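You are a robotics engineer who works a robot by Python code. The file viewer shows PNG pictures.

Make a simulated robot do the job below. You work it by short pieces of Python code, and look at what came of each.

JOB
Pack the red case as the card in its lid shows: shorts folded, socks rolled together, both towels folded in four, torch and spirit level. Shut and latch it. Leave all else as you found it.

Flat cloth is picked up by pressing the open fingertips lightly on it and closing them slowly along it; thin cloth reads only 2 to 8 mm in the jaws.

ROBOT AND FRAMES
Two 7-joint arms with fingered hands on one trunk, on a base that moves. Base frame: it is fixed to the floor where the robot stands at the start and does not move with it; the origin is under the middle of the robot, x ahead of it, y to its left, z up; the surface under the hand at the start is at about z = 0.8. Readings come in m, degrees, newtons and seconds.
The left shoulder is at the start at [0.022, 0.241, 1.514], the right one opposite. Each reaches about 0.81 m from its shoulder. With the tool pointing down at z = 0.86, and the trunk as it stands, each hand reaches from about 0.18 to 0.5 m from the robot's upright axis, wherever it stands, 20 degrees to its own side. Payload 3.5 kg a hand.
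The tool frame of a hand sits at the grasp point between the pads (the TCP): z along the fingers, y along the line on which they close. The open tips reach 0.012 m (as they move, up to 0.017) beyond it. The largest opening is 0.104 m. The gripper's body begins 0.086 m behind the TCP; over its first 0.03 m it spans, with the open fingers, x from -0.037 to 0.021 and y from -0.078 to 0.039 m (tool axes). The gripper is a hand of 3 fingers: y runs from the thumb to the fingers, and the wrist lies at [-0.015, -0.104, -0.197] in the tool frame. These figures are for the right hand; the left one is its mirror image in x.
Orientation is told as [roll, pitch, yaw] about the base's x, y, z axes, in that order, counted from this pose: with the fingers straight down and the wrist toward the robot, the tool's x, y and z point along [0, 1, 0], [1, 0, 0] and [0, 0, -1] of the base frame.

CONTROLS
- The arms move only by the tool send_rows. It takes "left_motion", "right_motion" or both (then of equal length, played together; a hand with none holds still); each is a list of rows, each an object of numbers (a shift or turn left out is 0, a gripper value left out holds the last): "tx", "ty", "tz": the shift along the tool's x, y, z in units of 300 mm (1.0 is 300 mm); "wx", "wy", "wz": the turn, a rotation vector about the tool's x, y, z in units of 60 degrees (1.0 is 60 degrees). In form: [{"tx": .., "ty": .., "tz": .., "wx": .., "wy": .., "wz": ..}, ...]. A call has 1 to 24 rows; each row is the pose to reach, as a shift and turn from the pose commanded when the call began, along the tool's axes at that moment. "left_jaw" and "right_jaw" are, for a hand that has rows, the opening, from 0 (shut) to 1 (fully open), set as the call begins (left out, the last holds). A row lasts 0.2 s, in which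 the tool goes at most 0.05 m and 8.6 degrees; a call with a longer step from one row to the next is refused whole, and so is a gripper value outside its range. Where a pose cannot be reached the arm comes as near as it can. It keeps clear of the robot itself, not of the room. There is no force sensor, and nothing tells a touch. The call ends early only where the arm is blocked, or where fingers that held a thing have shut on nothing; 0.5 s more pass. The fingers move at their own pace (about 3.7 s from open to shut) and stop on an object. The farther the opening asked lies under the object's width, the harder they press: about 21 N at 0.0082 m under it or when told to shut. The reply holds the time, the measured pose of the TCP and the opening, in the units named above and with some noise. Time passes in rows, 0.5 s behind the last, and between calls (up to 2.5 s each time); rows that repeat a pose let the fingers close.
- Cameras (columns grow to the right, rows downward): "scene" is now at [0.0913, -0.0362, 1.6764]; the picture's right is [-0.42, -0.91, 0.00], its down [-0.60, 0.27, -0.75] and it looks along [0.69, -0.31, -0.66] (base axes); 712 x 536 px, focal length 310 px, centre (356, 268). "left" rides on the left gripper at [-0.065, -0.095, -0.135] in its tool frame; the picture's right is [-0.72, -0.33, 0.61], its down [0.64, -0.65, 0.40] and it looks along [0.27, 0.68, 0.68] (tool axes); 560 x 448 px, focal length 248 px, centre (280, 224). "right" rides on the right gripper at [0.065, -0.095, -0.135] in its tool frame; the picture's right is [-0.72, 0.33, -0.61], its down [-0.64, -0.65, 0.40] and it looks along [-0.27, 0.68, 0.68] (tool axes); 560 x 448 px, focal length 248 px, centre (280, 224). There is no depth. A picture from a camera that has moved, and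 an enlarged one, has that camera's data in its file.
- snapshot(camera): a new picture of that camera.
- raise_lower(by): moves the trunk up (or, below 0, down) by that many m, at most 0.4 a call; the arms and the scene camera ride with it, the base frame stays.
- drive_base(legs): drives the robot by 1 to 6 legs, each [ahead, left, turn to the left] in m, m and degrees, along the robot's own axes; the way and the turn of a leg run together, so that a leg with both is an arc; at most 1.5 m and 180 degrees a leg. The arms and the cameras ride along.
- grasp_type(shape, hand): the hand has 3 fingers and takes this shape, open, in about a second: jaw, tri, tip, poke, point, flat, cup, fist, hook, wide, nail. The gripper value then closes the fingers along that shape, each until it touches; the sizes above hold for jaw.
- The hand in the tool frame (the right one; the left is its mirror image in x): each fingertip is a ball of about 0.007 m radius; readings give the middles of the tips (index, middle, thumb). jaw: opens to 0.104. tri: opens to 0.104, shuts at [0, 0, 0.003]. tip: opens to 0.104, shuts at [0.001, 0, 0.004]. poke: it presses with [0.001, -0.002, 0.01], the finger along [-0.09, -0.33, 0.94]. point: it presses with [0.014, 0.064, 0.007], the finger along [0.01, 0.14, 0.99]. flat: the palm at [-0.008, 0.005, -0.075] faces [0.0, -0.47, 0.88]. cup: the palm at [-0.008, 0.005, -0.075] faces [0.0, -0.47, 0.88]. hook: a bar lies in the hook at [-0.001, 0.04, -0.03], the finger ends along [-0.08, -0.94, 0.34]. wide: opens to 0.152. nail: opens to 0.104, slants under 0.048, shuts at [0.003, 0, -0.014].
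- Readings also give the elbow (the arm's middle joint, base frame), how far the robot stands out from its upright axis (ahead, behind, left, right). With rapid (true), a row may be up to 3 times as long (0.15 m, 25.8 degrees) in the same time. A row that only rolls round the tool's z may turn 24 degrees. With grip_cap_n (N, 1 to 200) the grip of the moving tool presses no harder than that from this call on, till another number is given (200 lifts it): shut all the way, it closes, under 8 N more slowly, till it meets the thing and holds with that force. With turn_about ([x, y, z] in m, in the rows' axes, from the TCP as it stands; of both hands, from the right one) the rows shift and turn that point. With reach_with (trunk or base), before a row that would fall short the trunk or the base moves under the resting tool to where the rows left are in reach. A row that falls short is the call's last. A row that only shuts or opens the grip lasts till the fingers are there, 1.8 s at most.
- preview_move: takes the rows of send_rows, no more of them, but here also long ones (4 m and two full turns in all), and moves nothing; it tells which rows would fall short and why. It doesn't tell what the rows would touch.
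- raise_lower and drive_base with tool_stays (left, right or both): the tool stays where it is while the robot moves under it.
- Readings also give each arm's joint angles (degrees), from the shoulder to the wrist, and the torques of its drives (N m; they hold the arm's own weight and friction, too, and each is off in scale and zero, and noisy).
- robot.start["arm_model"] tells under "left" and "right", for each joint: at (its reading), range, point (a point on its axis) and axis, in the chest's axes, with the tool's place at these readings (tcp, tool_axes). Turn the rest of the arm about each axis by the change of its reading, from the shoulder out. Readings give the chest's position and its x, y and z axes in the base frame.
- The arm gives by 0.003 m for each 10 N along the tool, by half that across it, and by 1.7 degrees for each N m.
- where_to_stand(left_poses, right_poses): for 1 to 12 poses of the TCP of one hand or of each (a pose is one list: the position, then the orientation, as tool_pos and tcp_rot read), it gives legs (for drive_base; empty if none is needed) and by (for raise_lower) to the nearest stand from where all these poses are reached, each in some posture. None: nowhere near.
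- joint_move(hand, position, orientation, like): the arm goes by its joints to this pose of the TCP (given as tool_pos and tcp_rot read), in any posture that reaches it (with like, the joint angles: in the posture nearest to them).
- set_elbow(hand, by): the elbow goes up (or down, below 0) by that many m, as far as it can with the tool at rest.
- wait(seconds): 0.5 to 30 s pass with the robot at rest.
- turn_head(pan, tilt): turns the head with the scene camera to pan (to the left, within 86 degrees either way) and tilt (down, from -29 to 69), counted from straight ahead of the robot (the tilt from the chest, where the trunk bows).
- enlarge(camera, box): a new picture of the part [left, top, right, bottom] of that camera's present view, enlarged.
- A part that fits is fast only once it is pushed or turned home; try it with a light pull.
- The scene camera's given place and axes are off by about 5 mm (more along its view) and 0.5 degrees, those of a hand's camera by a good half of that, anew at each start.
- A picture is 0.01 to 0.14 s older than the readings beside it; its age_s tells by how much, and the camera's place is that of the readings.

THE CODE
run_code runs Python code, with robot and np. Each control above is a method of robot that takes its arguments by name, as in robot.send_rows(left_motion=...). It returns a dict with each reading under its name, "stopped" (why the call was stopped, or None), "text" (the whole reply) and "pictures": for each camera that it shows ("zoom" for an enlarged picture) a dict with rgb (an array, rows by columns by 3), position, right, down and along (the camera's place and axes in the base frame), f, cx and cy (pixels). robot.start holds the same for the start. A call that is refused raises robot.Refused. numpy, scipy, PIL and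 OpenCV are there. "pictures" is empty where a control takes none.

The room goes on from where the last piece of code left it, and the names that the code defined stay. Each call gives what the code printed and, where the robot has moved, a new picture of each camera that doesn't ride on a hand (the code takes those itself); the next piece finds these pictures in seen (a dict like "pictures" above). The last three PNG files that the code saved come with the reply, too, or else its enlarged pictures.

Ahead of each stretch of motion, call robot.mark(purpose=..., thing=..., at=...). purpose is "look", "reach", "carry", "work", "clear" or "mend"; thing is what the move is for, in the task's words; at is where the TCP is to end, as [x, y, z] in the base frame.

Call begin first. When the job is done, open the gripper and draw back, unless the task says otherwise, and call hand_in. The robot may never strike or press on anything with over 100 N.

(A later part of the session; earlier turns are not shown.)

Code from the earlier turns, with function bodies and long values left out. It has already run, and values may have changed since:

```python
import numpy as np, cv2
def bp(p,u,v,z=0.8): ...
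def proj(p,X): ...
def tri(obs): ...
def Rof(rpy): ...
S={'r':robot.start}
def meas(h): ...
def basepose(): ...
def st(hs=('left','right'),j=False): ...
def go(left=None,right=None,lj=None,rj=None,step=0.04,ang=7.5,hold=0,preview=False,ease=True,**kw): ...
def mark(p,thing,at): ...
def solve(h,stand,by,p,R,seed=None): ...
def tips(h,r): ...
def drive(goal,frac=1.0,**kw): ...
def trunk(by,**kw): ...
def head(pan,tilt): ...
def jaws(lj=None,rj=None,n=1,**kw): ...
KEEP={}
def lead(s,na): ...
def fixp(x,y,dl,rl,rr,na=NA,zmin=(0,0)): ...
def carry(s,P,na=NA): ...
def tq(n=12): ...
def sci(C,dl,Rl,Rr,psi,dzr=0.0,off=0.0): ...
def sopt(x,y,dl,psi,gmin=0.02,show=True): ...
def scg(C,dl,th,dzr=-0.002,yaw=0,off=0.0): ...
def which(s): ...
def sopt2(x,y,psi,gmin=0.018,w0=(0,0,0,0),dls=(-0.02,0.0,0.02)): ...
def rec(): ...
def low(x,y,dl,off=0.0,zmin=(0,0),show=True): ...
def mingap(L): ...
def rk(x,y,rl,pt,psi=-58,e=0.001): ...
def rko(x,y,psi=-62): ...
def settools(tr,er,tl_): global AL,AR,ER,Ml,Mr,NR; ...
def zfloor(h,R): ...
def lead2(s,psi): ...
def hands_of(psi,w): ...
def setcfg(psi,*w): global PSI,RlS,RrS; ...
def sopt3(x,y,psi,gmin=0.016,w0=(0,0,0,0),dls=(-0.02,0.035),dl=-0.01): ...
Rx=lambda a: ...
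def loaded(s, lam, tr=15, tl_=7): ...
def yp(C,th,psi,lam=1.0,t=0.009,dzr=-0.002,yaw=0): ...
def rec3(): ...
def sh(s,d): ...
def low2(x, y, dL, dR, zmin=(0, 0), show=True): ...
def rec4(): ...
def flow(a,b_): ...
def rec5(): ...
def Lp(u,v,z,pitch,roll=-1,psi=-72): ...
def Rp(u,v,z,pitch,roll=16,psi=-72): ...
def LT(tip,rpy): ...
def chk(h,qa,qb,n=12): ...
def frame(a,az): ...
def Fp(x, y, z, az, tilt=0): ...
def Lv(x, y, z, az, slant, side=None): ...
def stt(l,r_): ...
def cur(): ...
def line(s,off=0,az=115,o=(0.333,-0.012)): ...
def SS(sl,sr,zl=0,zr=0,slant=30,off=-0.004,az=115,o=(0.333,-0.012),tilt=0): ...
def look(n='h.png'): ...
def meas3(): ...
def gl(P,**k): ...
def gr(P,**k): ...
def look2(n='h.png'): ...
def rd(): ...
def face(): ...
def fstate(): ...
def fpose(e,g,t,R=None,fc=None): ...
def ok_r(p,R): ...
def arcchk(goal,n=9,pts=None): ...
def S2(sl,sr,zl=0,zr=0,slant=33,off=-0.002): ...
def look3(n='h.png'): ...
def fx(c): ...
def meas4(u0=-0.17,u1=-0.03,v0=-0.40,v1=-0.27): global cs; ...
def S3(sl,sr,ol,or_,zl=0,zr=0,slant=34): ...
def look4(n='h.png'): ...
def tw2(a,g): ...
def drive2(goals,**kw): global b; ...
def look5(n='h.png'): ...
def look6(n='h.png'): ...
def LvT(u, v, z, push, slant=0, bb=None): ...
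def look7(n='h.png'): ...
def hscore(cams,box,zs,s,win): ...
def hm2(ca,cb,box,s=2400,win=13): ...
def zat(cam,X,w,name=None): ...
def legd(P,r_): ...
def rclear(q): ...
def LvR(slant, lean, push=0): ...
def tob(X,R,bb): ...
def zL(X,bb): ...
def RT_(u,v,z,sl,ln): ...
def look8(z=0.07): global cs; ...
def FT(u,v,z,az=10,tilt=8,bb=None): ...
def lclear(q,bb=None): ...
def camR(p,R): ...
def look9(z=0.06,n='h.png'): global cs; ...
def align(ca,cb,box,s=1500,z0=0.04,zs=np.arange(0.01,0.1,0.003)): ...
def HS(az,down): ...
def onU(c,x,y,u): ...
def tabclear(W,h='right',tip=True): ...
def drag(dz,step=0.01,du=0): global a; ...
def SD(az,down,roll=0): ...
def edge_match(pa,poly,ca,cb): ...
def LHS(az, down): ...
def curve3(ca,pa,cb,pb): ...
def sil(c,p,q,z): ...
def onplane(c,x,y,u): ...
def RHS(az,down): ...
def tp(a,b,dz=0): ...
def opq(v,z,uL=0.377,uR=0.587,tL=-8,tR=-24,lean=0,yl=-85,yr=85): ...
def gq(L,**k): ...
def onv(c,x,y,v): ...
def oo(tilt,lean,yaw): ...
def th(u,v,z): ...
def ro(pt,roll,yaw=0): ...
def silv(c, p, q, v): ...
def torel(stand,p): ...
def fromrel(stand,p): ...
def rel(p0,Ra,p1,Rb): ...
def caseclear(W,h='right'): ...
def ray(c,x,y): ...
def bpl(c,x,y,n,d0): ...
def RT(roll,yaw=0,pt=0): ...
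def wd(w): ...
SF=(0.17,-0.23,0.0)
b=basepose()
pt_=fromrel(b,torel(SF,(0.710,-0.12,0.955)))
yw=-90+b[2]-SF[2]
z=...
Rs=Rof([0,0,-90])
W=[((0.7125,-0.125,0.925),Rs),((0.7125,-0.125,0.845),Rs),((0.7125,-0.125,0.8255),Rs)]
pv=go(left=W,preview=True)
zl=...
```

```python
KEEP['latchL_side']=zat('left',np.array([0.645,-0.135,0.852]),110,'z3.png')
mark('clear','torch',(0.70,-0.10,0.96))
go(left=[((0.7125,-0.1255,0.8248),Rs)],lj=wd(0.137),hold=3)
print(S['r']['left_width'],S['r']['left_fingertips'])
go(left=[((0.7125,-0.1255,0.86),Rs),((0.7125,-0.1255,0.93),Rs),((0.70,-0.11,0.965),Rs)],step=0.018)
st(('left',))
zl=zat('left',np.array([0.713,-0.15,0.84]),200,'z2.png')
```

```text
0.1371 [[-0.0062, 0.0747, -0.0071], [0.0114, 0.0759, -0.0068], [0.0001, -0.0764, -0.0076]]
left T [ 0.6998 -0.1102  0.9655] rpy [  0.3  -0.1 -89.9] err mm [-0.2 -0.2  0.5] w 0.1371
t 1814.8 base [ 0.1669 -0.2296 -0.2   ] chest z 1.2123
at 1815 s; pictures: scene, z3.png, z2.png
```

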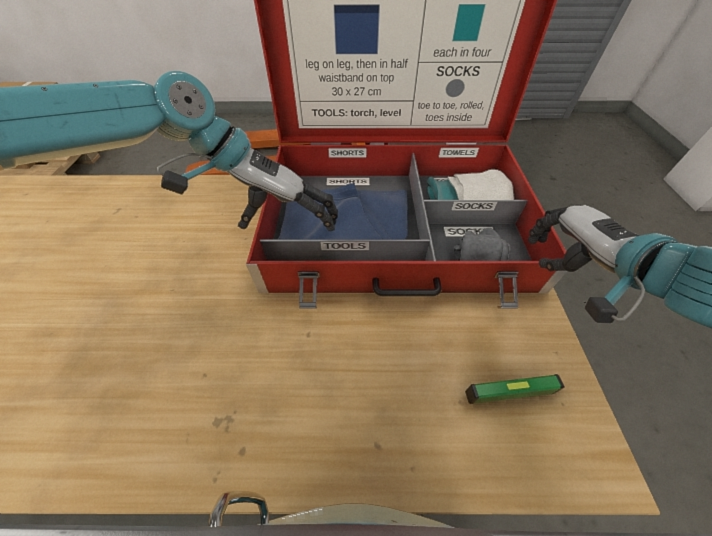

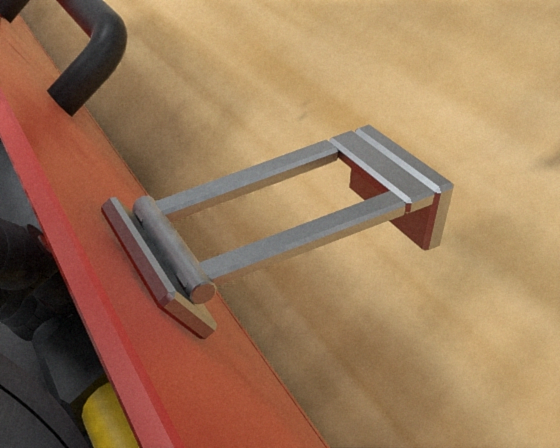

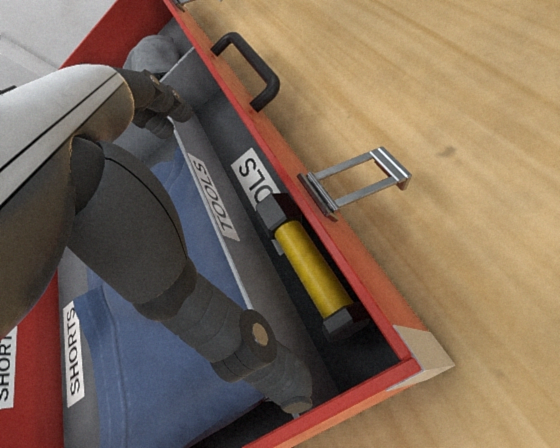

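```python
zf=KEEP['level_front']; zs=KEEP['level_side']
for n,a_,b_ in [('L far',(146,224),(264,90)),('L near',(162,278),(188,139)),('R far',(597,216),(418,434)),('R near',(620,268),(332,502))]:
    print(n,*tri([(zf,*a_),(zs,*b_)]))
print('torch in slot',bp(zl,270,203,0.823),bp(zl,345,325,0.823))
zv=zat('scene',np.array([0.475,-0.49,0.82]),62,'z.png')
```

```text
L far [ 0.4767 -0.4179  0.8344] [array([0.9, 1.2]), array([ 0.9, -1.5])]
L near [ 0.4561 -0.4208  0.8354] [array([2.1, 2.7]), array([ 2.1, -3.4])]
R far [ 0.4938 -0.5613  0.8367] [array([-1.9, -1.9]), array([-1.8,  3.3])]
R near [ 0.4733 -0.5636  0.8377] [array([1.1, 1. ]), array([ 1.1, -1.8])]
torch in slot [ 0.7165 -0.1826  0.823 ] [ 0.7138 -0.0673  0.823 ]
at 1815 s; pictures: z.png
```

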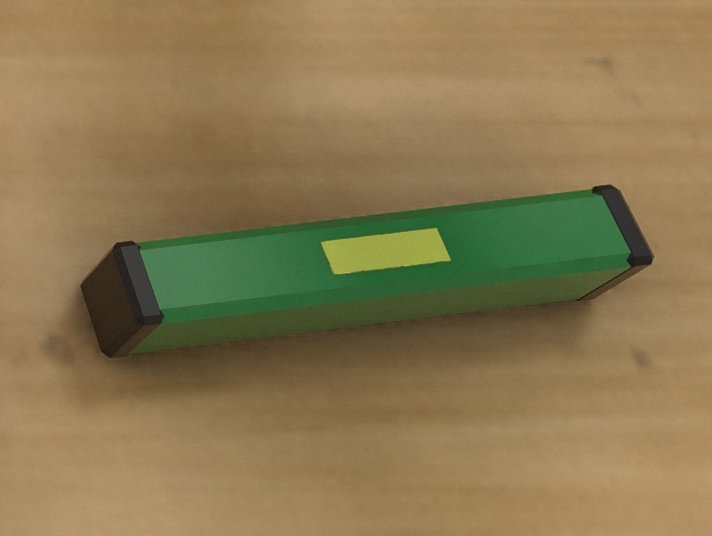

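```python
E=[bp(zv,*q,0.836) for q in [(122,243),(150,322),(612,186),(650,262)]]; print(np.round(E,4))
eL=(E[0]+E[1])/2; eR=(E[2]+E[3])/2; ax=(eL-eR)/np.linalg.norm(eL-eR); yl=np.degrees(np.arctan2(ax[1],ax[0]))-90; print(eL,eR,yl)
Rl=RT(10,yl); pl=eR+0.021*ax; pl[2]=0.8315
mark('reach','spirit level',pl)
WR=[((0.55,-0.545,0.94),RT(4,9,-12)),(pl-0.035*Rl[:,2],Rl)]
WL=[((0.68,-0.06,0.98),Rof([0,-8,-85])),((0.66,0.0,0.985),Rof([0,-15,-80]))]
pv=go(left=WL,right=WR,preview=True); print(pv)
if 'every row' in pv:
    go(left=WL,right=WR,rj=0.045,lj=wd(0.08),step=0.025,ang=6)
    st(j=True); print(tips('right',S['r']))
    z=zat('scene',np.array([0.48,-0.52,0.84]),62,'z.png')
    zr=zat('right',np.array([0.478,-0.51,0.83]),200,'z2.png')
```

```text
[[ 0.4768 -0.4185  0.836 ]
 [ 0.4556 -0.4214  0.836 ]
 [ 0.494  -0.5623  0.836 ]
 [ 0.4727 -0.5645  0.836 ]]
[ 0.4662 -0.4199  0.836 ] [ 0.4834 -0.5634  0.836 ] 6.814471695850401
every row is in reach
left T [0.6593 0.0001 0.9851] rpy [ -0.  -15.  -79.9] err mm [-0.7  0.1  0.1] w 0.08
   q [96.0, 62.5, -100.0, 92.0, 139.0, -52.1, -72.3] tq [10.7, 0.09, 5.87, -0.05, 0.59, 0.15, 0.06] elbow [0.3968 0.264  1.202 ]
right T [ 0.4813 -0.5488  0.8662] rpy [ 9.8 -0.1  6.9] err mm [-0.3 -0.2  0.2] w 0.0437
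   q [39.8, 97.4, -78.1, 139.3, 15.0, -30.4, 80.4] tq [4.01, 10.47, 5.19, 3.12, -0.04, 0.14, -0.04] elbow [ 0.2267 -0.7741  1.222 ]
t 1817.4 base [ 0.167  -0.2296 -0.2   ] chest z 1.212
[[ 0.5089 -0.5394  0.8631]
 [ 0.5118 -0.5554  0.8604]
 [ 0.4504 -0.5525  0.8633]]
at 1817 s; pictures: scene, z.png, z2.png
```

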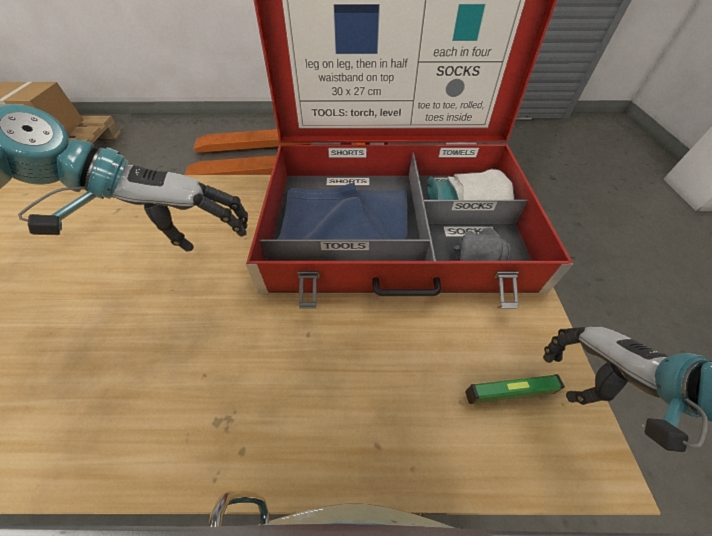

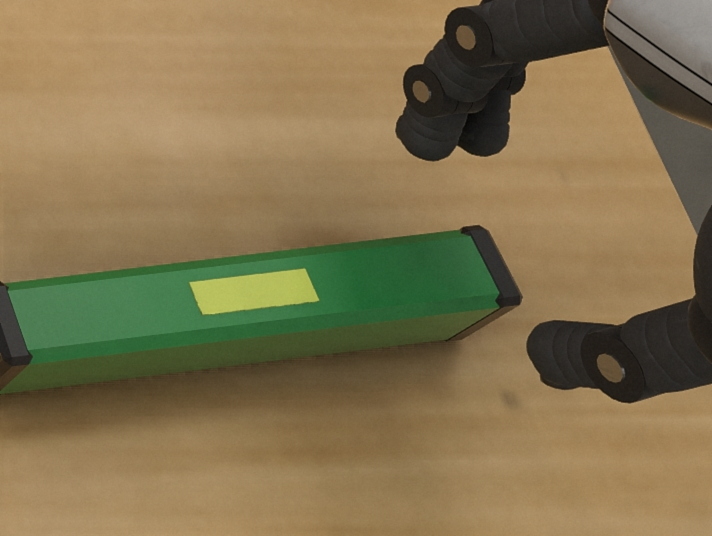

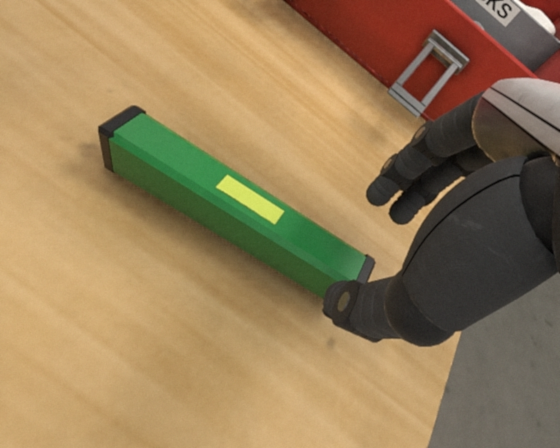

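```python
go(right=[(pl,Rl)],rj=0.036,step=0.012)
print(tips('right',S['r']))
jaws(rj=0.0,n=5,grip_cap_n=16)
st(('right',)); print(tips('right',S['r']),S['r']['right_fingertips'])
za=zat('right',np.array([0.475,-0.50,0.83]),170,'z2.png')
# level in tool frame
p,R=meas('right')
LV=np.array([np.r_[eL[:2],0.802],np.r_[eL[:2],0.836],np.r_[eR[:2],0.802],np.r_[eR[:2],0.836]]); LVt=(LV-p)@R; print(LVt)
mark('carry','spirit level',(0.719,-0.335,0.888))
go(right=[(pl+[0.002,0.003,0.03],Rl)],step=0.01)
p,R=meas('right')
z=zat('scene',np.array([0.48,-0.52,0.87]),70,'z.png')
zr=zat('right',p+np.array([0.475,-0.50,0.83])-pl,170,'z3.png')
print([np.round(proj(za,x)) for x in LV],[np.round(proj(zr,p+R@x)) for x in LVt])
```

```text
[[ 0.5043 -0.5341  0.83  ]
 [ 0.5059 -0.5504  0.8261]
 [ 0.4546 -0.5455  0.8284]]
right T [ 0.4805 -0.5424  0.8317] rpy [ 9.8 -0.1  6.9] err mm [-0.4  0.1  0.2] w 0.0168
t 1820.8 base [ 0.1669 -0.2296 -0.2   ] chest z 1.2119
[[ 0.4926 -0.5345  0.8288]
 [ 0.4954 -0.5516  0.8253]
 [ 0.4627 -0.5434  0.8293]] [[0.0058, 0.013, 0.004], [-0.0119, 0.0137, 0.0045], [0.0007, -0.0178, 0.0025]]
[[ 0.1164  0.0005  0.0503]
 [ 0.1222  0.0005  0.0167]
 [-0.0259  0.0003  0.0257]
 [-0.0202  0.0003 -0.0078]]
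[array([ 94., 145.]), array([91., 87.]), array([381., 328.]), array([421., 305.])] [array([ 95., 145.]), array([93., 86.]), array([382., 329.]), array([422., 305.])]
at 1822 s; pictures: scene, z2.png, z.png, z3.png
```

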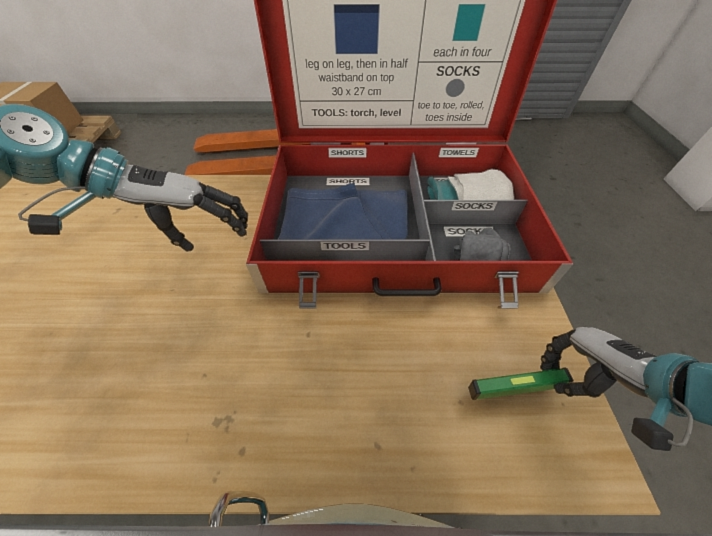

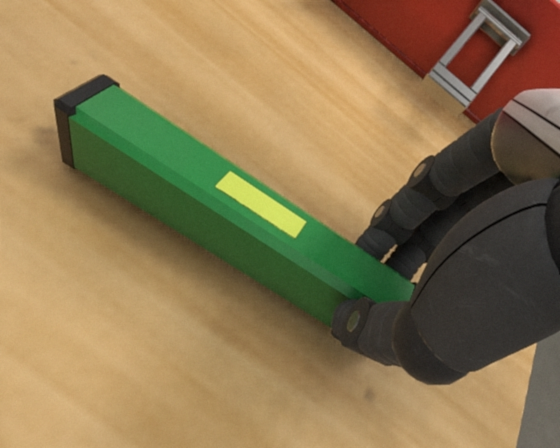

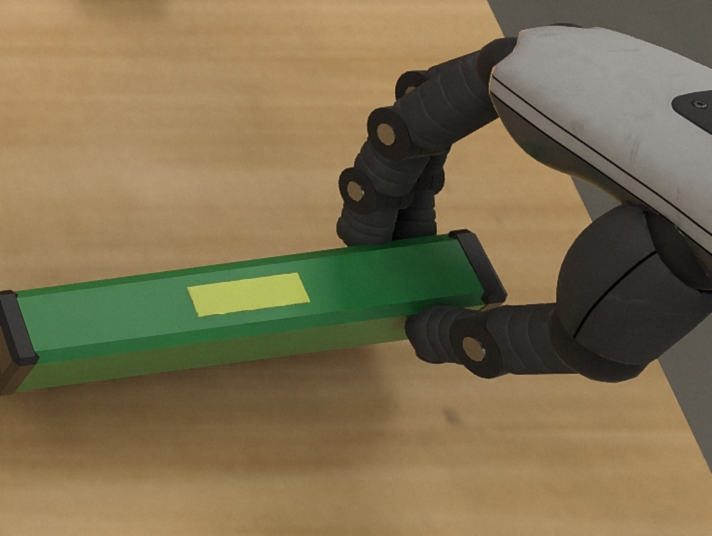

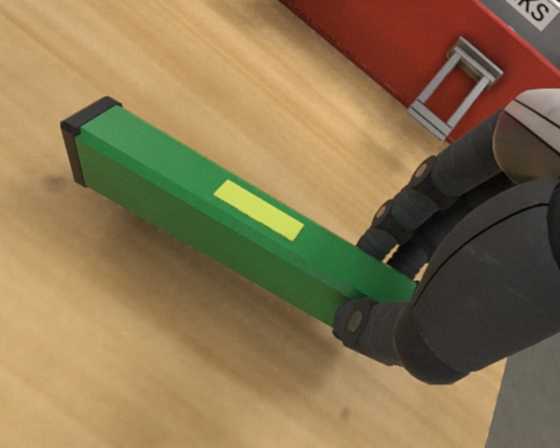

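```python
p,R=meas('right')
for n,a_,b_ in [('thumb DIP',(474,349),(354,320)),('index DIP',(355,190),(381,211)),('index PIP',(386,132),(422,170)),('L near top',(22,362),(70,133)),('L near bottom',(-2,392),(80,184))]:
    X,e=tri([(z,*a_),(zr,*b_)]); print(n,np.round(X,4),'tool',np.round((X-p)@R,4),np.round(e,1).tolist())
for n,q in [('thumb IP joint centre',(600,350)),('thumb base',(630,275))]:
    X=bpl(z,*q,R[:,0],R[:,0]@p); print(n,np.round((X-p)@R,4))
print('px per m',z['f']/np.linalg.norm(p-z['position']))
print(S['r']['right_fingertips'])
```

```text
thumb DIP [ 0.4532 -0.5364  0.8825] tool [ 0.0099 -0.0291 -0.0194] [[-0.4, 1.0], [0.9, -0.5]]
index DIP [ 0.5029 -0.5239  0.875 ] tool [ 0.015   0.0217 -0.0108] [[-0.8, 1.0], [1.0, -0.3]]
index PIP [ 0.5117 -0.5254  0.8982] tool [ 0.0166  0.0303 -0.0341] [[-1.1, 1.0], [1.1, -0.2]]
L near top [ 0.458  -0.4185  0.8506] tool [ 0.119  -0.0105  0.0324] [[-0.0, 0.4], [0.3, -0.2]]
L near bottom [ 0.4579 -0.4206  0.8188] tool [ 0.1114 -0.0108  0.0634] [[0.0, 0.2], [0.1, -0.1]]
thumb IP joint centre [-0.     -0.0389 -0.049 ]
thumb base [-0.     -0.0259 -0.0694]
px per m 2628.292298360179
[[0.0058, 0.013, 0.004], [-0.0114, 0.0132, 0.0032], [0.0007, -0.0178, 0.0025]]
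at 1822 s; pictures: none, as the robot has not moved
```

```python
W=[((0.53,-0.49,0.955),RT(10,5)),((0.62,-0.40,0.985),RT(10,2)),((0.7195,-0.32,0.975),RT(6,0))]
pv=go(right=W,preview=True); print(pv)
if 'every row' in pv:
    go(right=W,step=0.025,ang=5)
    st(('right',)); print(S['r']['right_fingertips'])
    z=zat('scene',np.array([0.715,-0.27,0.92]),75,'z.png')
    zr=zat('right',np.array([0.715,-0.25,0.92]),170,'z3.png')
    zl=zat('left',np.array([0.715,-0.27,0.90]),100,'z2.png')
```

```text
right hand would fall short: row 3, 4 (row 3: joint 4 at its end (1 is at the shoulder); short by 0.038 m and 1.0 degrees; another posture of the arm reaches the last pose; with reach_with the robot looks for a place from which the rows are in reach)
at 1822 s; pictures: scene
```

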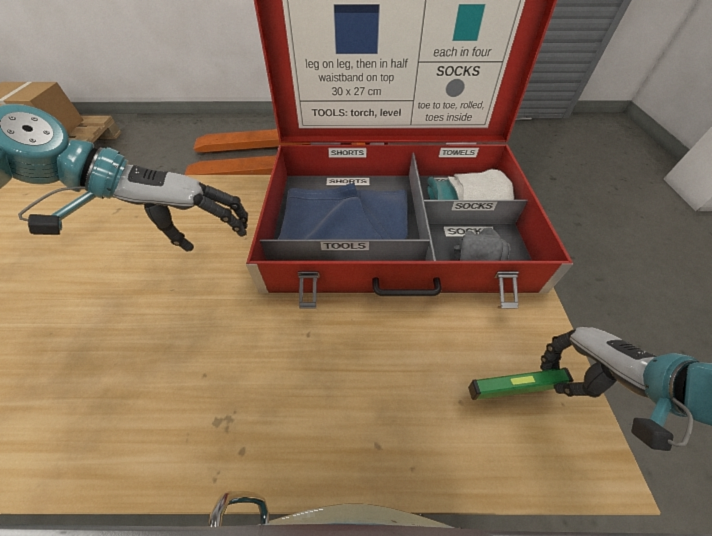

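```python
W=[((0.54,-0.535,0.895),RT(10,6,2)),((0.60,-0.50,0.962),RT(10,4,3)),((0.67,-0.41,0.985),RT(9,2,1)),((0.7195,-0.32,0.975),RT(6,0))]
pv=go(right=W,preview=True); print(pv)
if 'every row' in pv:
    go(right=W,step=0.025,ang=5)
    st(('right',)); print(S['r']['right_fingertips'])
    z=zat('scene',np.array([0.715,-0.27,0.92]),75,'z.png')
    zr=zat('right',np.array([0.715,-0.25,0.92]),170,'z3.png')
    zl=zat('left',np.array([0.715,-0.27,0.90]),100,'z2.png')
```

```text
every row is in reach
right T [ 0.7196 -0.3197  0.9751] rpy [ 6.  -0.1  0.1] err mm [0.1 0.3 0.1] w 0.0166
t 1826.3 base [ 0.1669 -0.2296 -0.2   ] chest z 1.2124
[[0.0058, 0.013, 0.004], [-0.0109, 0.0125, 0.0043], [0.0007, -0.0178, 0.0025]]
at 1826 s; pictures: scene, z.png, z3.png, z2.png
```

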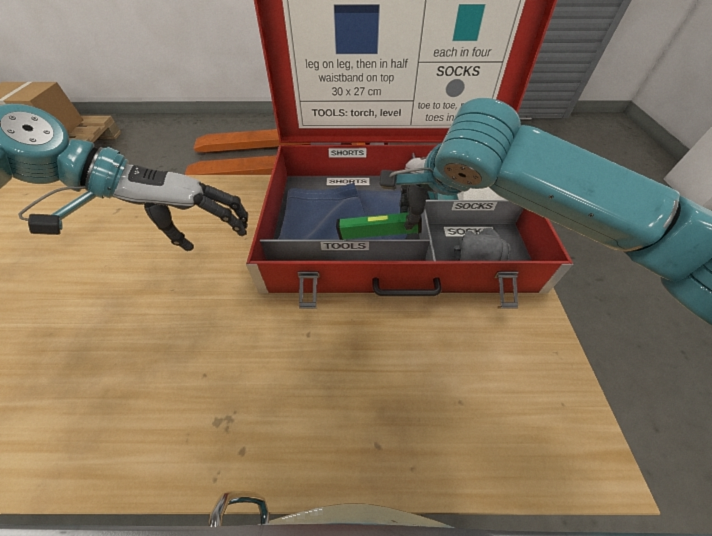

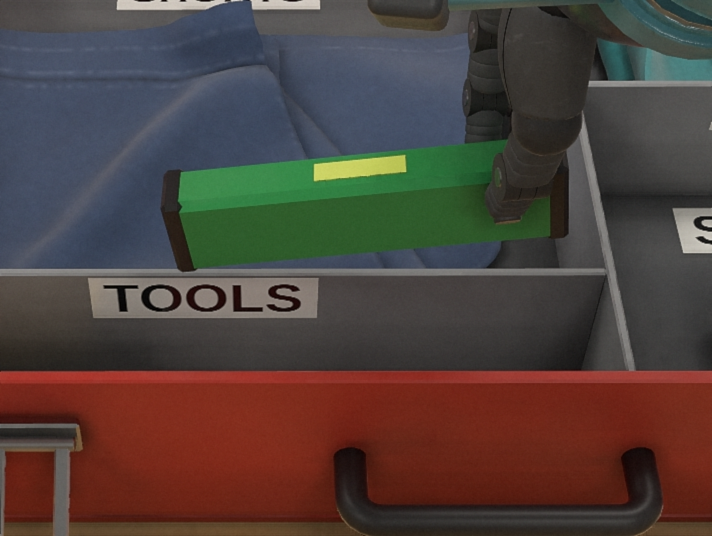

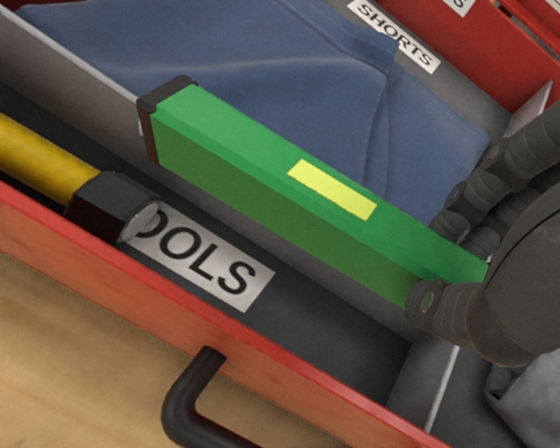

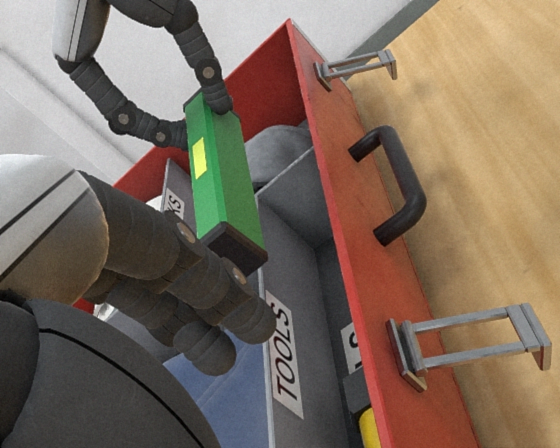

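```python
p,R=meas('right')
Xb,e=tri([(z,184,270),(zr,153,163),(zl,266,262)]); print(Xb,np.round(e,1).tolist()); tb=(Xb-p)@R; print(tb)
rr=np.hypot(tb[0],tb[2]); a0=np.degrees(np.arctan2(tb[2],tb[0])); zt_=0.8845
roll=a0-np.degrees(np.arcsin((zt_-0.807)/rr)); print('roll',roll)
print('torch head',bp(zr,141,222,0.823))
Rf=RT(roll,0); pf=np.array([0.7205,-0.319,zt_])
print('left-bottom at',pf+Rf@tb)
W=[((0.7205,-0.319,0.93),RT((6+roll)/2,0)),(pf+[0,0,0.008],Rf),(pf,Rf)]
pv=go(right=W,preview=True); print(pv)
if 'every row' in pv and abs(roll+7)<6:
    go(right=W,step=0.011,ang=3)
    st(('right',),j=True); print(S['r']['right_fingertips'])
    z=zat('scene',np.array([0.715,-0.29,0.88]),60,'z.png')
    zr=zat('right',np.array([0.715,-0.27,0.85]),170,'z3.png')
```

```text
[ 0.7112 -0.2006  0.9225] [[0.1, 2.6], [1.2, -2.1], [-0.1, -0.6]]
[ 0.1129 -0.0084  0.0647]
roll -6.734244272072637
torch head [ 0.7185 -0.1862  0.823 ]
left-bottom at [ 0.7121 -0.2144  0.807 ]
every row is in reach
right T [ 0.7195 -0.3195  0.8845] rpy [-6.5  0.1 -0. ] err mm [-1.  -0.5  0. ] w 0.0166
   q [70.2, 22.6, -78.9, 94.2, 29.0, -83.7, 67.8] tq [17.98, -0.48, 8.24, 3.23, -0.37, 0.09, 0.02] elbow [ 0.4892 -0.5619  1.085 ]
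t 1829.4 base [ 0.1669 -0.2296 -0.2   ] chest z 1.2131
[[0.0058, 0.013, 0.004], [-0.0109, 0.0125, 0.0043], [0.0007, -0.0178, 0.0025]]
at 1829 s; pictures: scene, z.png, z3.png
```

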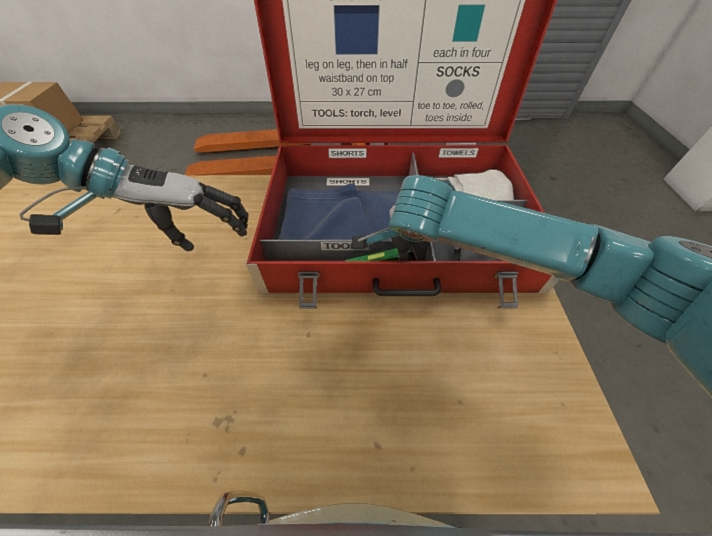

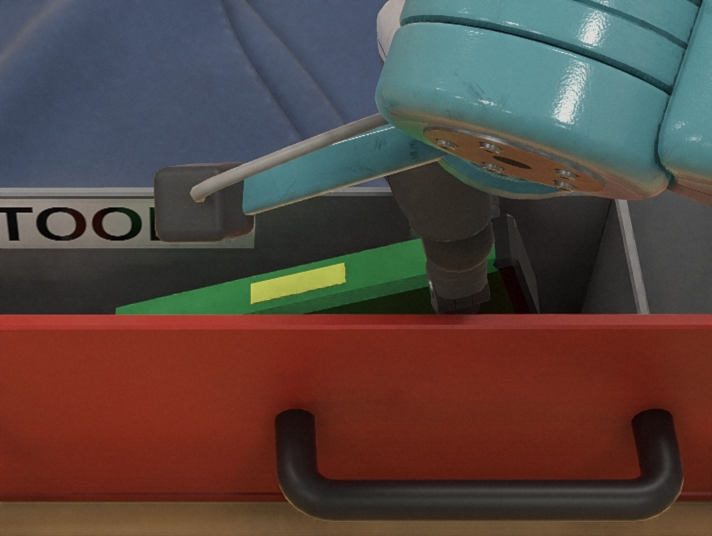

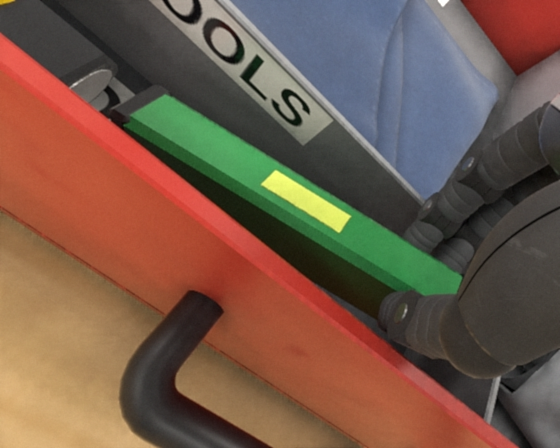

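```python
zt_=0.877; roll=a0-np.degrees(np.arcsin((zt_-0.8065)/rr))
go(right=[((0.7212,-0.3235,zt_),RT(roll,0))],step=0.003,ang=2)
st(('right',)); print(S['r']['right_fingertips'])
mark('clear','spirit level',(0.70,-0.33,0.98))
go(right=[((0.7212,-0.3235,zt_+0.001),RT(roll,0))],rj=0.025,hold=3)
print(S['r']['right_width'],S['r']['right_fingertips'])
zr=zat('right',np.array([0.715,-0.28,0.85]),170,'z2.png')
go(right=[((0.7205,-0.3235,0.915),RT(roll,0)),((0.735,-0.33,0.99),RT(0,0,-8))],step=0.02,ang=4)
st(('right',))
zr=zat('right',np.array([0.715,-0.25,0.83]),170,'z3.png')
```

```text
right T [ 0.7197 -0.3234  0.8802] rpy [-3.  -0.2 -0. ] err mm [-1.5  0.1  3.2] w 0.0164
t 1830.5 base [ 0.1669 -0.2296 -0.2   ] chest z 1.2132
[[0.0058, 0.013, 0.004], [-0.0115, 0.0133, 0.0035], [0.0004, -0.0186, 0.0026]]
0.0248 [[0.0058, 0.0183, 0.0037], [-0.0114, 0.0153, 0.0021], [0.001, -0.0197, 0.0021]]
right T [ 0.7344 -0.3299  0.9913] rpy [ 0.  -8.1  0.2] err mm [-0.6  0.1  1.3] w 0.0237
t 1833.8 base [ 0.1669 -0.2296 -0.2   ] chest z 1.2117
at 1834 s; pictures: scene, z2.png, z3.png
```

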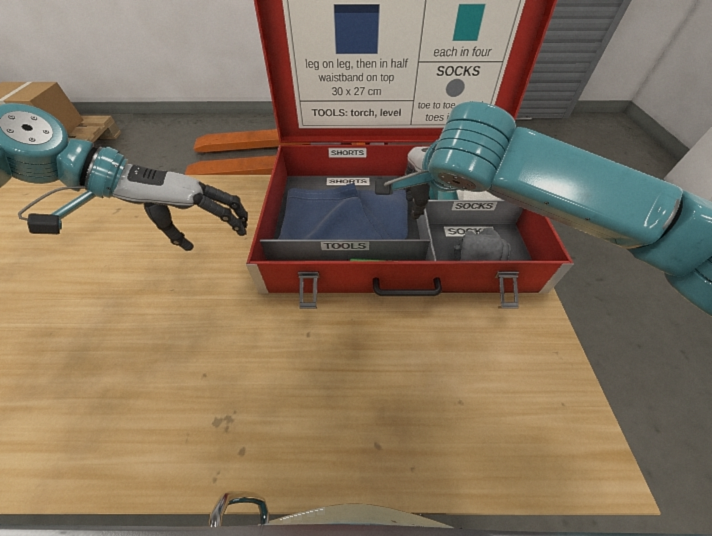

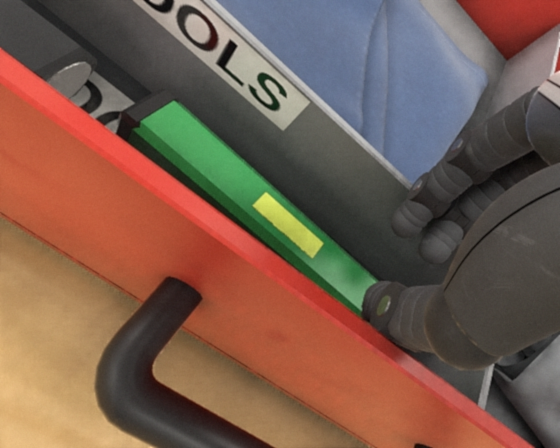

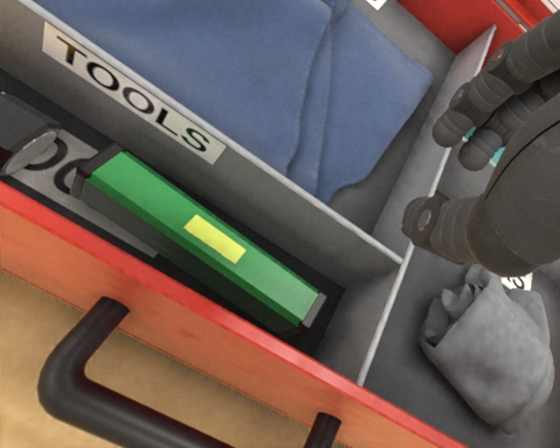

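```python
Hh=np.array([1.081,0,0.90])
def lidf(phi):
    a=np.radians(phi); return np.array([-np.cos(a),0,np.sin(a)]),np.array([np.sin(a),0,np.cos(a)])
def lidp(phi,r,n,v): 
    e,nn=lidf(phi); return Hh+r*e+n*nn+[0,v,0]
for stand,by in [((0.18,-0.2,55),-0.14),((0.18,-0.22,45),-0.14),((0.19,-0.2,50),-0.10)]:
    print(stand,by); q=None
    for phi,th in [(96,-30),(80,-34),(60,-42),(40,-50),(20,-57),(3,-62)]:
        p=lidp(phi,0.392,0.012,-0.335)
        q,d=solve('right',stand,by,p,Rof([0,th,0]),seed=q); print('  ',phi,np.round(p,3),None if q is None else np.round(q),round(d,3))
```

```text
(0.18, -0.2, 55) -0.14
   96 [ 1.134 -0.335  1.289] [ 64.  47.  42.  49.  -7. -52. -15.] 0.552
   80 [ 1.025 -0.335  1.288] [ 42.  32.  55.  95.  -2. -72. -17.] 0.435
   60 [ 0.895 -0.335  1.245] [ 25.  10.  66. 130.   7. -73. -21.] 0.298
   40 [ 0.788 -0.335  1.161] None 0.244
   20 [ 0.717 -0.335  1.045] [ -42.  -14.   33.  124. -112.  -24.  127.] 0.326
   3 [ 0.69  -0.335  0.932] [ -38.   -3.   19.   91. -130.  -55.  150.] 0.448
(0.18, -0.22, 45) -0.14
   96 [ 1.134 -0.335  1.289] [ 78.  37.  30.  32. -16. -42.  -6.] 0.574
   80 [ 1.025 -0.335  1.288] [ 50.  23.  39.  88.  -8. -67. -10.] 0.457
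   60 [ 0.895 -0.335  1.245] [ 26.   6.  45. 125.  -4. -67. -11.] 0.318
   40 [ 0.788 -0.335  1.161] [-12.  -6.  37. 139. -13. -39.  14.] 0.259
   20 [ 0.717 -0.335  1.045] None 0.332
   3 [ 0.69  -0.335  0.932] None 0.451
(0.19, -0.2, 50) -0.1
   96 [ 1.134 -0.335  1.289] [ 62.  40.  41.  48.  -8. -47. -13.] 0.555
   80 [ 1.025 -0.335  1.288] [ 40.  24.  50.  94.  -3. -66. -15.] 0.438
   60 [ 0.895 -0.335  1.245] [ 19.   3.  58. 127.   5. -62. -17.] 0.31
   40 [ 0.788 -0.335  1.161] [-21. -10.  45. 136. -10. -27.  18.] 0.273
   20 [ 0.717 -0.335  1.045] [ -40.   -7.   23.  114. -117.  -32.  130.] 0.364
   3 [ 0.69  -0.335  0.932] [ -31.    1.   12.   78. -131.  -60.  152.] 0.487
at 1834 s; pictures: none, as the robot has not moved
```

```python
KEEP['packed']=zat('scene',np.array([0.86,-0.33,0.86]),175,'z.png')
mark('reach','lid',(1.135,-0.335,1.29))
trunk(0.08)
drive((0.165,-0.19,50),tool_stays='right')
head(-55,18)
st(j=True)
```

```text
left T [ 0.6598 -0.0002  1.0644] rpy [ -0.1 -15.  -79.9] err mm [0. 0. 0.] w 0.08
right T [ 0.7344 -0.3304  1.0694] rpy [-0.  -8.   0.1] err mm [0. 0. 0.] w 0.0237
t 1835.4 base [ 0.167  -0.2296 -0.2   ] chest z 1.2916
[]
cut short leg 1
left T [0.4831 0.2377 1.0653] rpy [  0.  -15.  -50.3] err mm [0. 0. 0.] w 0.08
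right T [ 0.7336 -0.3292  1.071 ] rpy [ 0.2 -8.   0.2] err mm [0. 0. 0.] w 0.0237
t 1840.2 base [ 0.167  -0.2058 29.4   ] chest z 1.2923
left T [0.4833 0.2373 1.0654] rpy [  0.  -15.  -50.3] err mm [ 0.1 -0.3  0.1] w 0.08
   q [55.8, 51.7, -43.7, 86.2, 109.8, -73.2, -59.3] tq [11.0, 4.8, 5.37, 2.07, 0.68, 0.35, 0.03] elbow [0.1284 0.3043 1.182 ]
right T [ 0.7337 -0.3294  1.0709] rpy [ 0.2 -8.   0.2] err mm [ 0.2 -0.2 -0.1] w 0.0237
   q [18.5, 61.9, -11.1, 133.2, 29.4, -95.5, 64.7] tq [8.22, 10.43, 6.44, 2.56, -0.38, 0.24, 0.01] elbow [ 0.5116 -0.5921  1.156 ]
t 1841.8 base [ 0.167  -0.2058 29.4   ] chest z 1.2923
at 1842 s; pictures: scene, z.png
```

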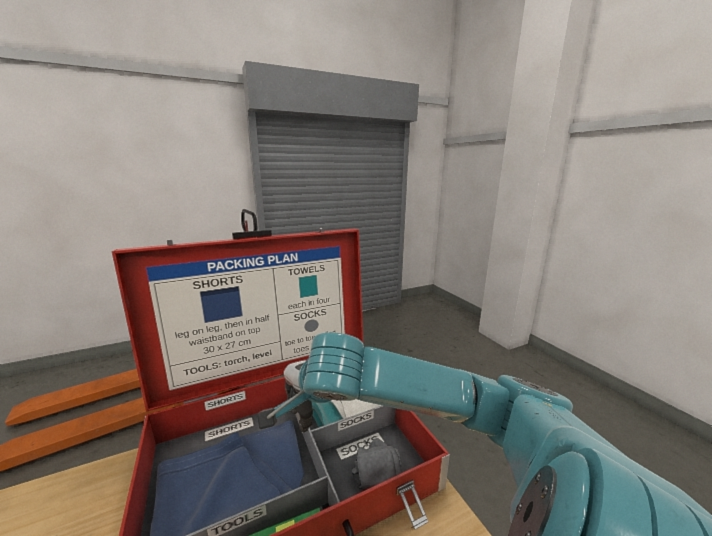

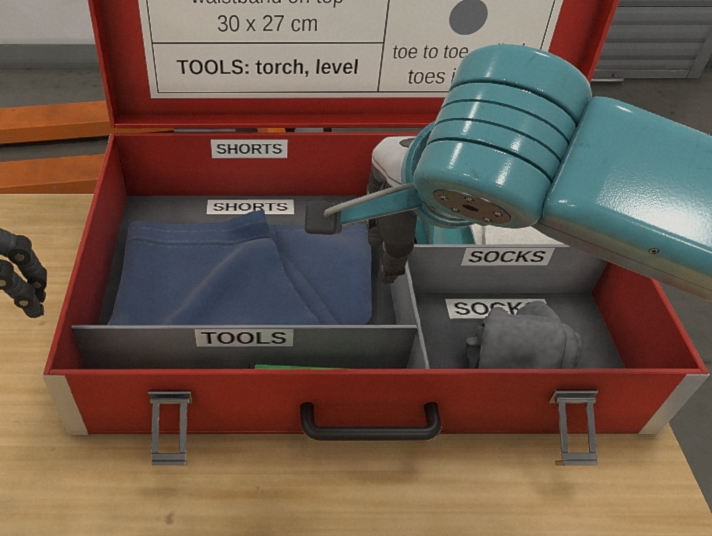

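```python
zt1=zat('scene',np.array([1.14,-0.335,1.31]),32,'z.png')
zt2=zat('scene',np.array([1.14,-0.57,1.31]),28,'z2.png')
zt3=zat('scene',np.array([1.14,-0.09,1.31]),40,'z3.png')
print(S['r']['stands out'])
```

```text
[0.54, 0.24, 0.54, 0.58]
at 1842 s; pictures: z.png, z2.png, z3.png
```

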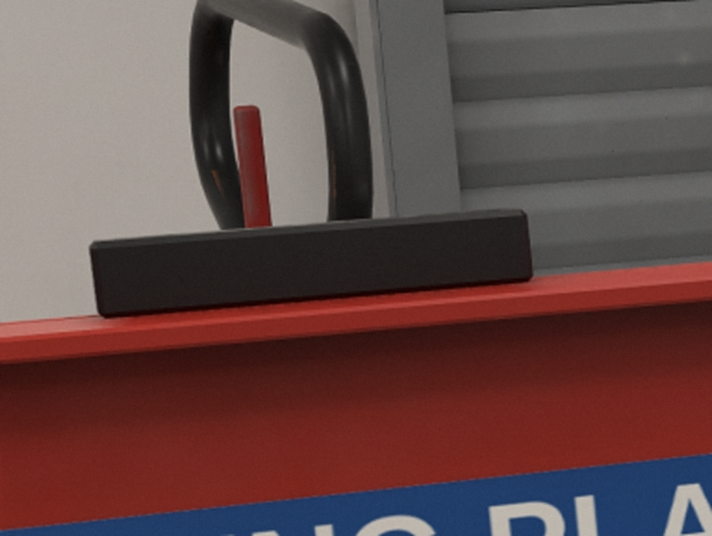

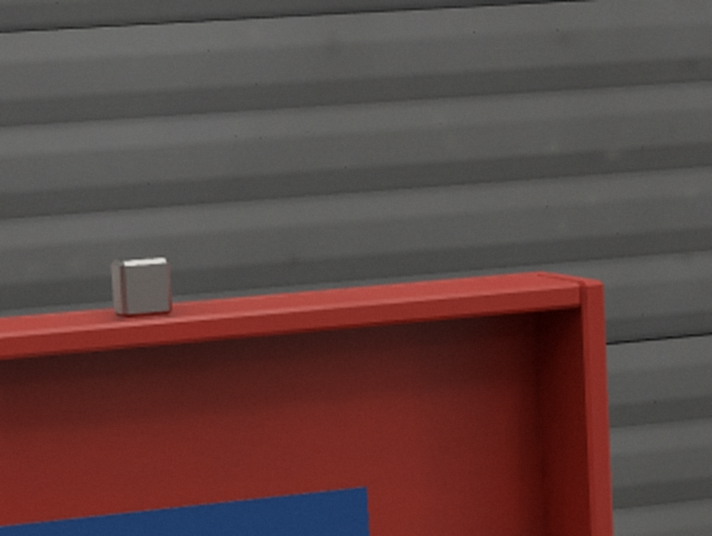

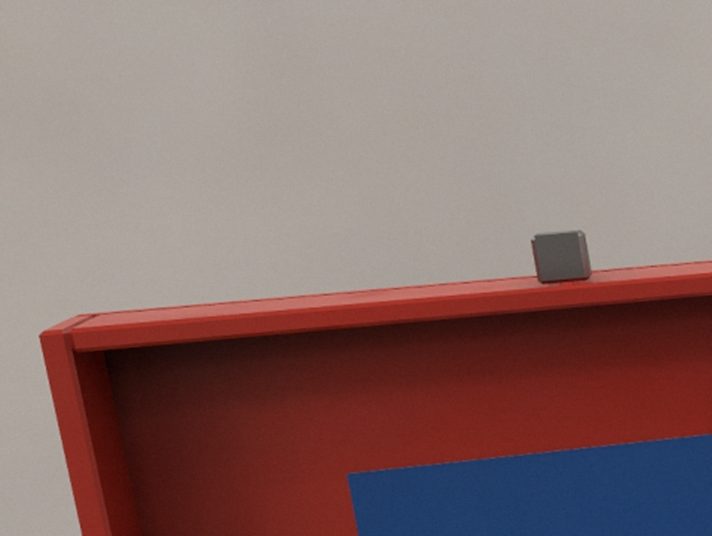

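```python
cS=KEEP['lidtop_side']; cC=KEEP['lid_corner']
G={}
for n,L in [('tab TL',[(zt1,92,250),(cS,112,73)]),('tab TR',[(zt1,526,218),(cS,254,84)]),('tab BL',[(zt1,100,316),(cS,111,111)]),('tab BR',[(zt1,531,278),(cS,251,127)]),('lug TL',[(zt2,123,264),(cS,479,116)]),('lug TR',[(zt2,167,262),(cS,503,118)]),('lug BR',[(zt2,169,312),(cS,497,154)]),('rim corner',[(zt2,603,286),(cC,320,122)])]:
    X,e=tri(L); G[n]=X; print(n,np.round(X,4),np.round(e,1).tolist())
A=G['rim corner']
print('tab back top',bpl(cS,263,81,[0,1,0],G['tab TR'][1]-0.001),'lug back top',bpl(cS,513,116,[0,1,0],G['lug TR'][1]-0.0005),'outer corner',bpl(cC,492,135,[0,1,0],A[1]))
print('hinge side',bpl(KEEP['lid_hinge'],490,355,[0,1,0],A[1]),bpl(KEEP['lid_hinge'],470,393,[0,1,0],A[1]))
print('left lug',bpl(zt3,560,257,[1,0,0],G['lug TL'][0]),'left corner',bpl(zt3,40,335,[1,0,0],A[0]))
```

```text
tab TL [ 1.1487 -0.2762  1.3195] [[0.1, 1.5], [0.1, -0.9]]
tab TR [ 1.1491 -0.3752  1.3195] [[-0.0, -0.2], [-0.0, 0.1]]
tab BL [ 1.1476 -0.2762  1.3045] [[-0.0, -0.1], [-0.0, 0.0]]
tab BR [ 1.1487 -0.3751  1.3045] [[0.0, 0.7], [0.1, -0.5]]
lug TL [ 1.1368 -0.5101  1.3172] [[-0.0, 2.1], [0.4, -1.5]]
lug TR [ 1.1372 -0.5208  1.317 ] [[-0.0, 1.1], [0.2, -0.8]]
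lug BR [ 1.1368 -0.5209  1.3058] [[-0.0, -0.6], [-0.1, 0.4]]
rim corner [ 1.1283 -0.6275  1.3051] [[0.0, -0.8], [-1.0, 2.5]]
tab back top [ 1.1536 -0.3762  1.3204] lug back top [ 1.1424 -0.5213  1.3171] outer corner [ 1.1616 -0.6275  1.3018]
hinge side [ 1.0886 -0.6275  0.9022] [ 1.0849 -0.6275  0.895 ]
left lug [ 1.1368 -0.1358  1.3112] left corner [ 1.1283 -0.0228  1.3041]
at 1842 s; pictures: none, as the robot has not moved
```

```python
Hh=np.array([1.084,0,0.899]); PH0=96.2
W=[((0.86,-0.328,1.22),Rof([0,-24,0])),((1.04,-0.326,1.345),Rof([0,-36,0]))]
pv=go(right=W,preview=True); print(pv)
if 'every row' in pv:
    go(right=W,rj=0.04,step=0.035,ang=6)
    r=drive((0.165,-0.235,64),tool_stays='right')
    print([l for l in r['text'].split('\n') if not l.startswith(('left','right'))])
    st(j=True)
    z=zat('scene',np.array([1.10,-0.33,1.31]),70,'z.png')
    zr=zat('right',np.array([1.14,-0.326,1.31]),150,'z2.png')
```

```text
every row is in reach
left T [0.1825 0.3061 1.0658] rpy [  0.1 -15.  -16.6] err mm [0. 0. 0.] w 0.08
right T [ 1.0398 -0.3428  1.3443] rpy [  0.1 -36.   -1.1] err mm [0. 0. 0.] w 0.0378
t 1851.9 base [ 0.1655 -0.238  63.2   ] chest z 1.2924
['t: 1851.9', 'trunk travel left (down, up): [-0.386, 0.368]', 'robot x, y, heading: [0.2103, -0.1995, 74.9]', 'stands out: [0.54, 0.24, 0.54, 0.87]', 'chest position: [0.2185, -0.1758, 1.2924]', 'chest axes: [[0.2603, 0.9631, -0.0683], [-0.9654, 0.2609, 0.0005], [0.0183, 0.0658, 0.9977]]', 'head pan, tilt: [-54.9, 18.1]']
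left T [0.1825 0.3061 1.0658] rpy [  0.1 -15.  -16.6] err mm [0. 0. 0.] w 0.08
   q [55.8, 51.7, -43.7, 86.2, 109.8, -73.2, -59.3] tq [11.14, 4.59, 5.3, 2.14, 0.63, 0.35, 0.05] elbow [-0.1505  0.166   1.182 ]
right T [ 1.0398 -0.3428  1.3443] rpy [  0.1 -36.   -1.1] err mm [0. 0. 0.] w 0.0378
   q [56.2, 117.3, -45.0, 85.6, 50.2, -49.1, 57.7] tq [0.43, 10.96, 8.4, -1.29, -0.28, 0.43, 0.0] elbow [ 0.6122 -0.5056  1.38  ]
t 1851.9 base [ 0.1655 -0.238  63.2   ] chest z 1.2924
at 1852 s; pictures: scene, z.png, z2.png
```

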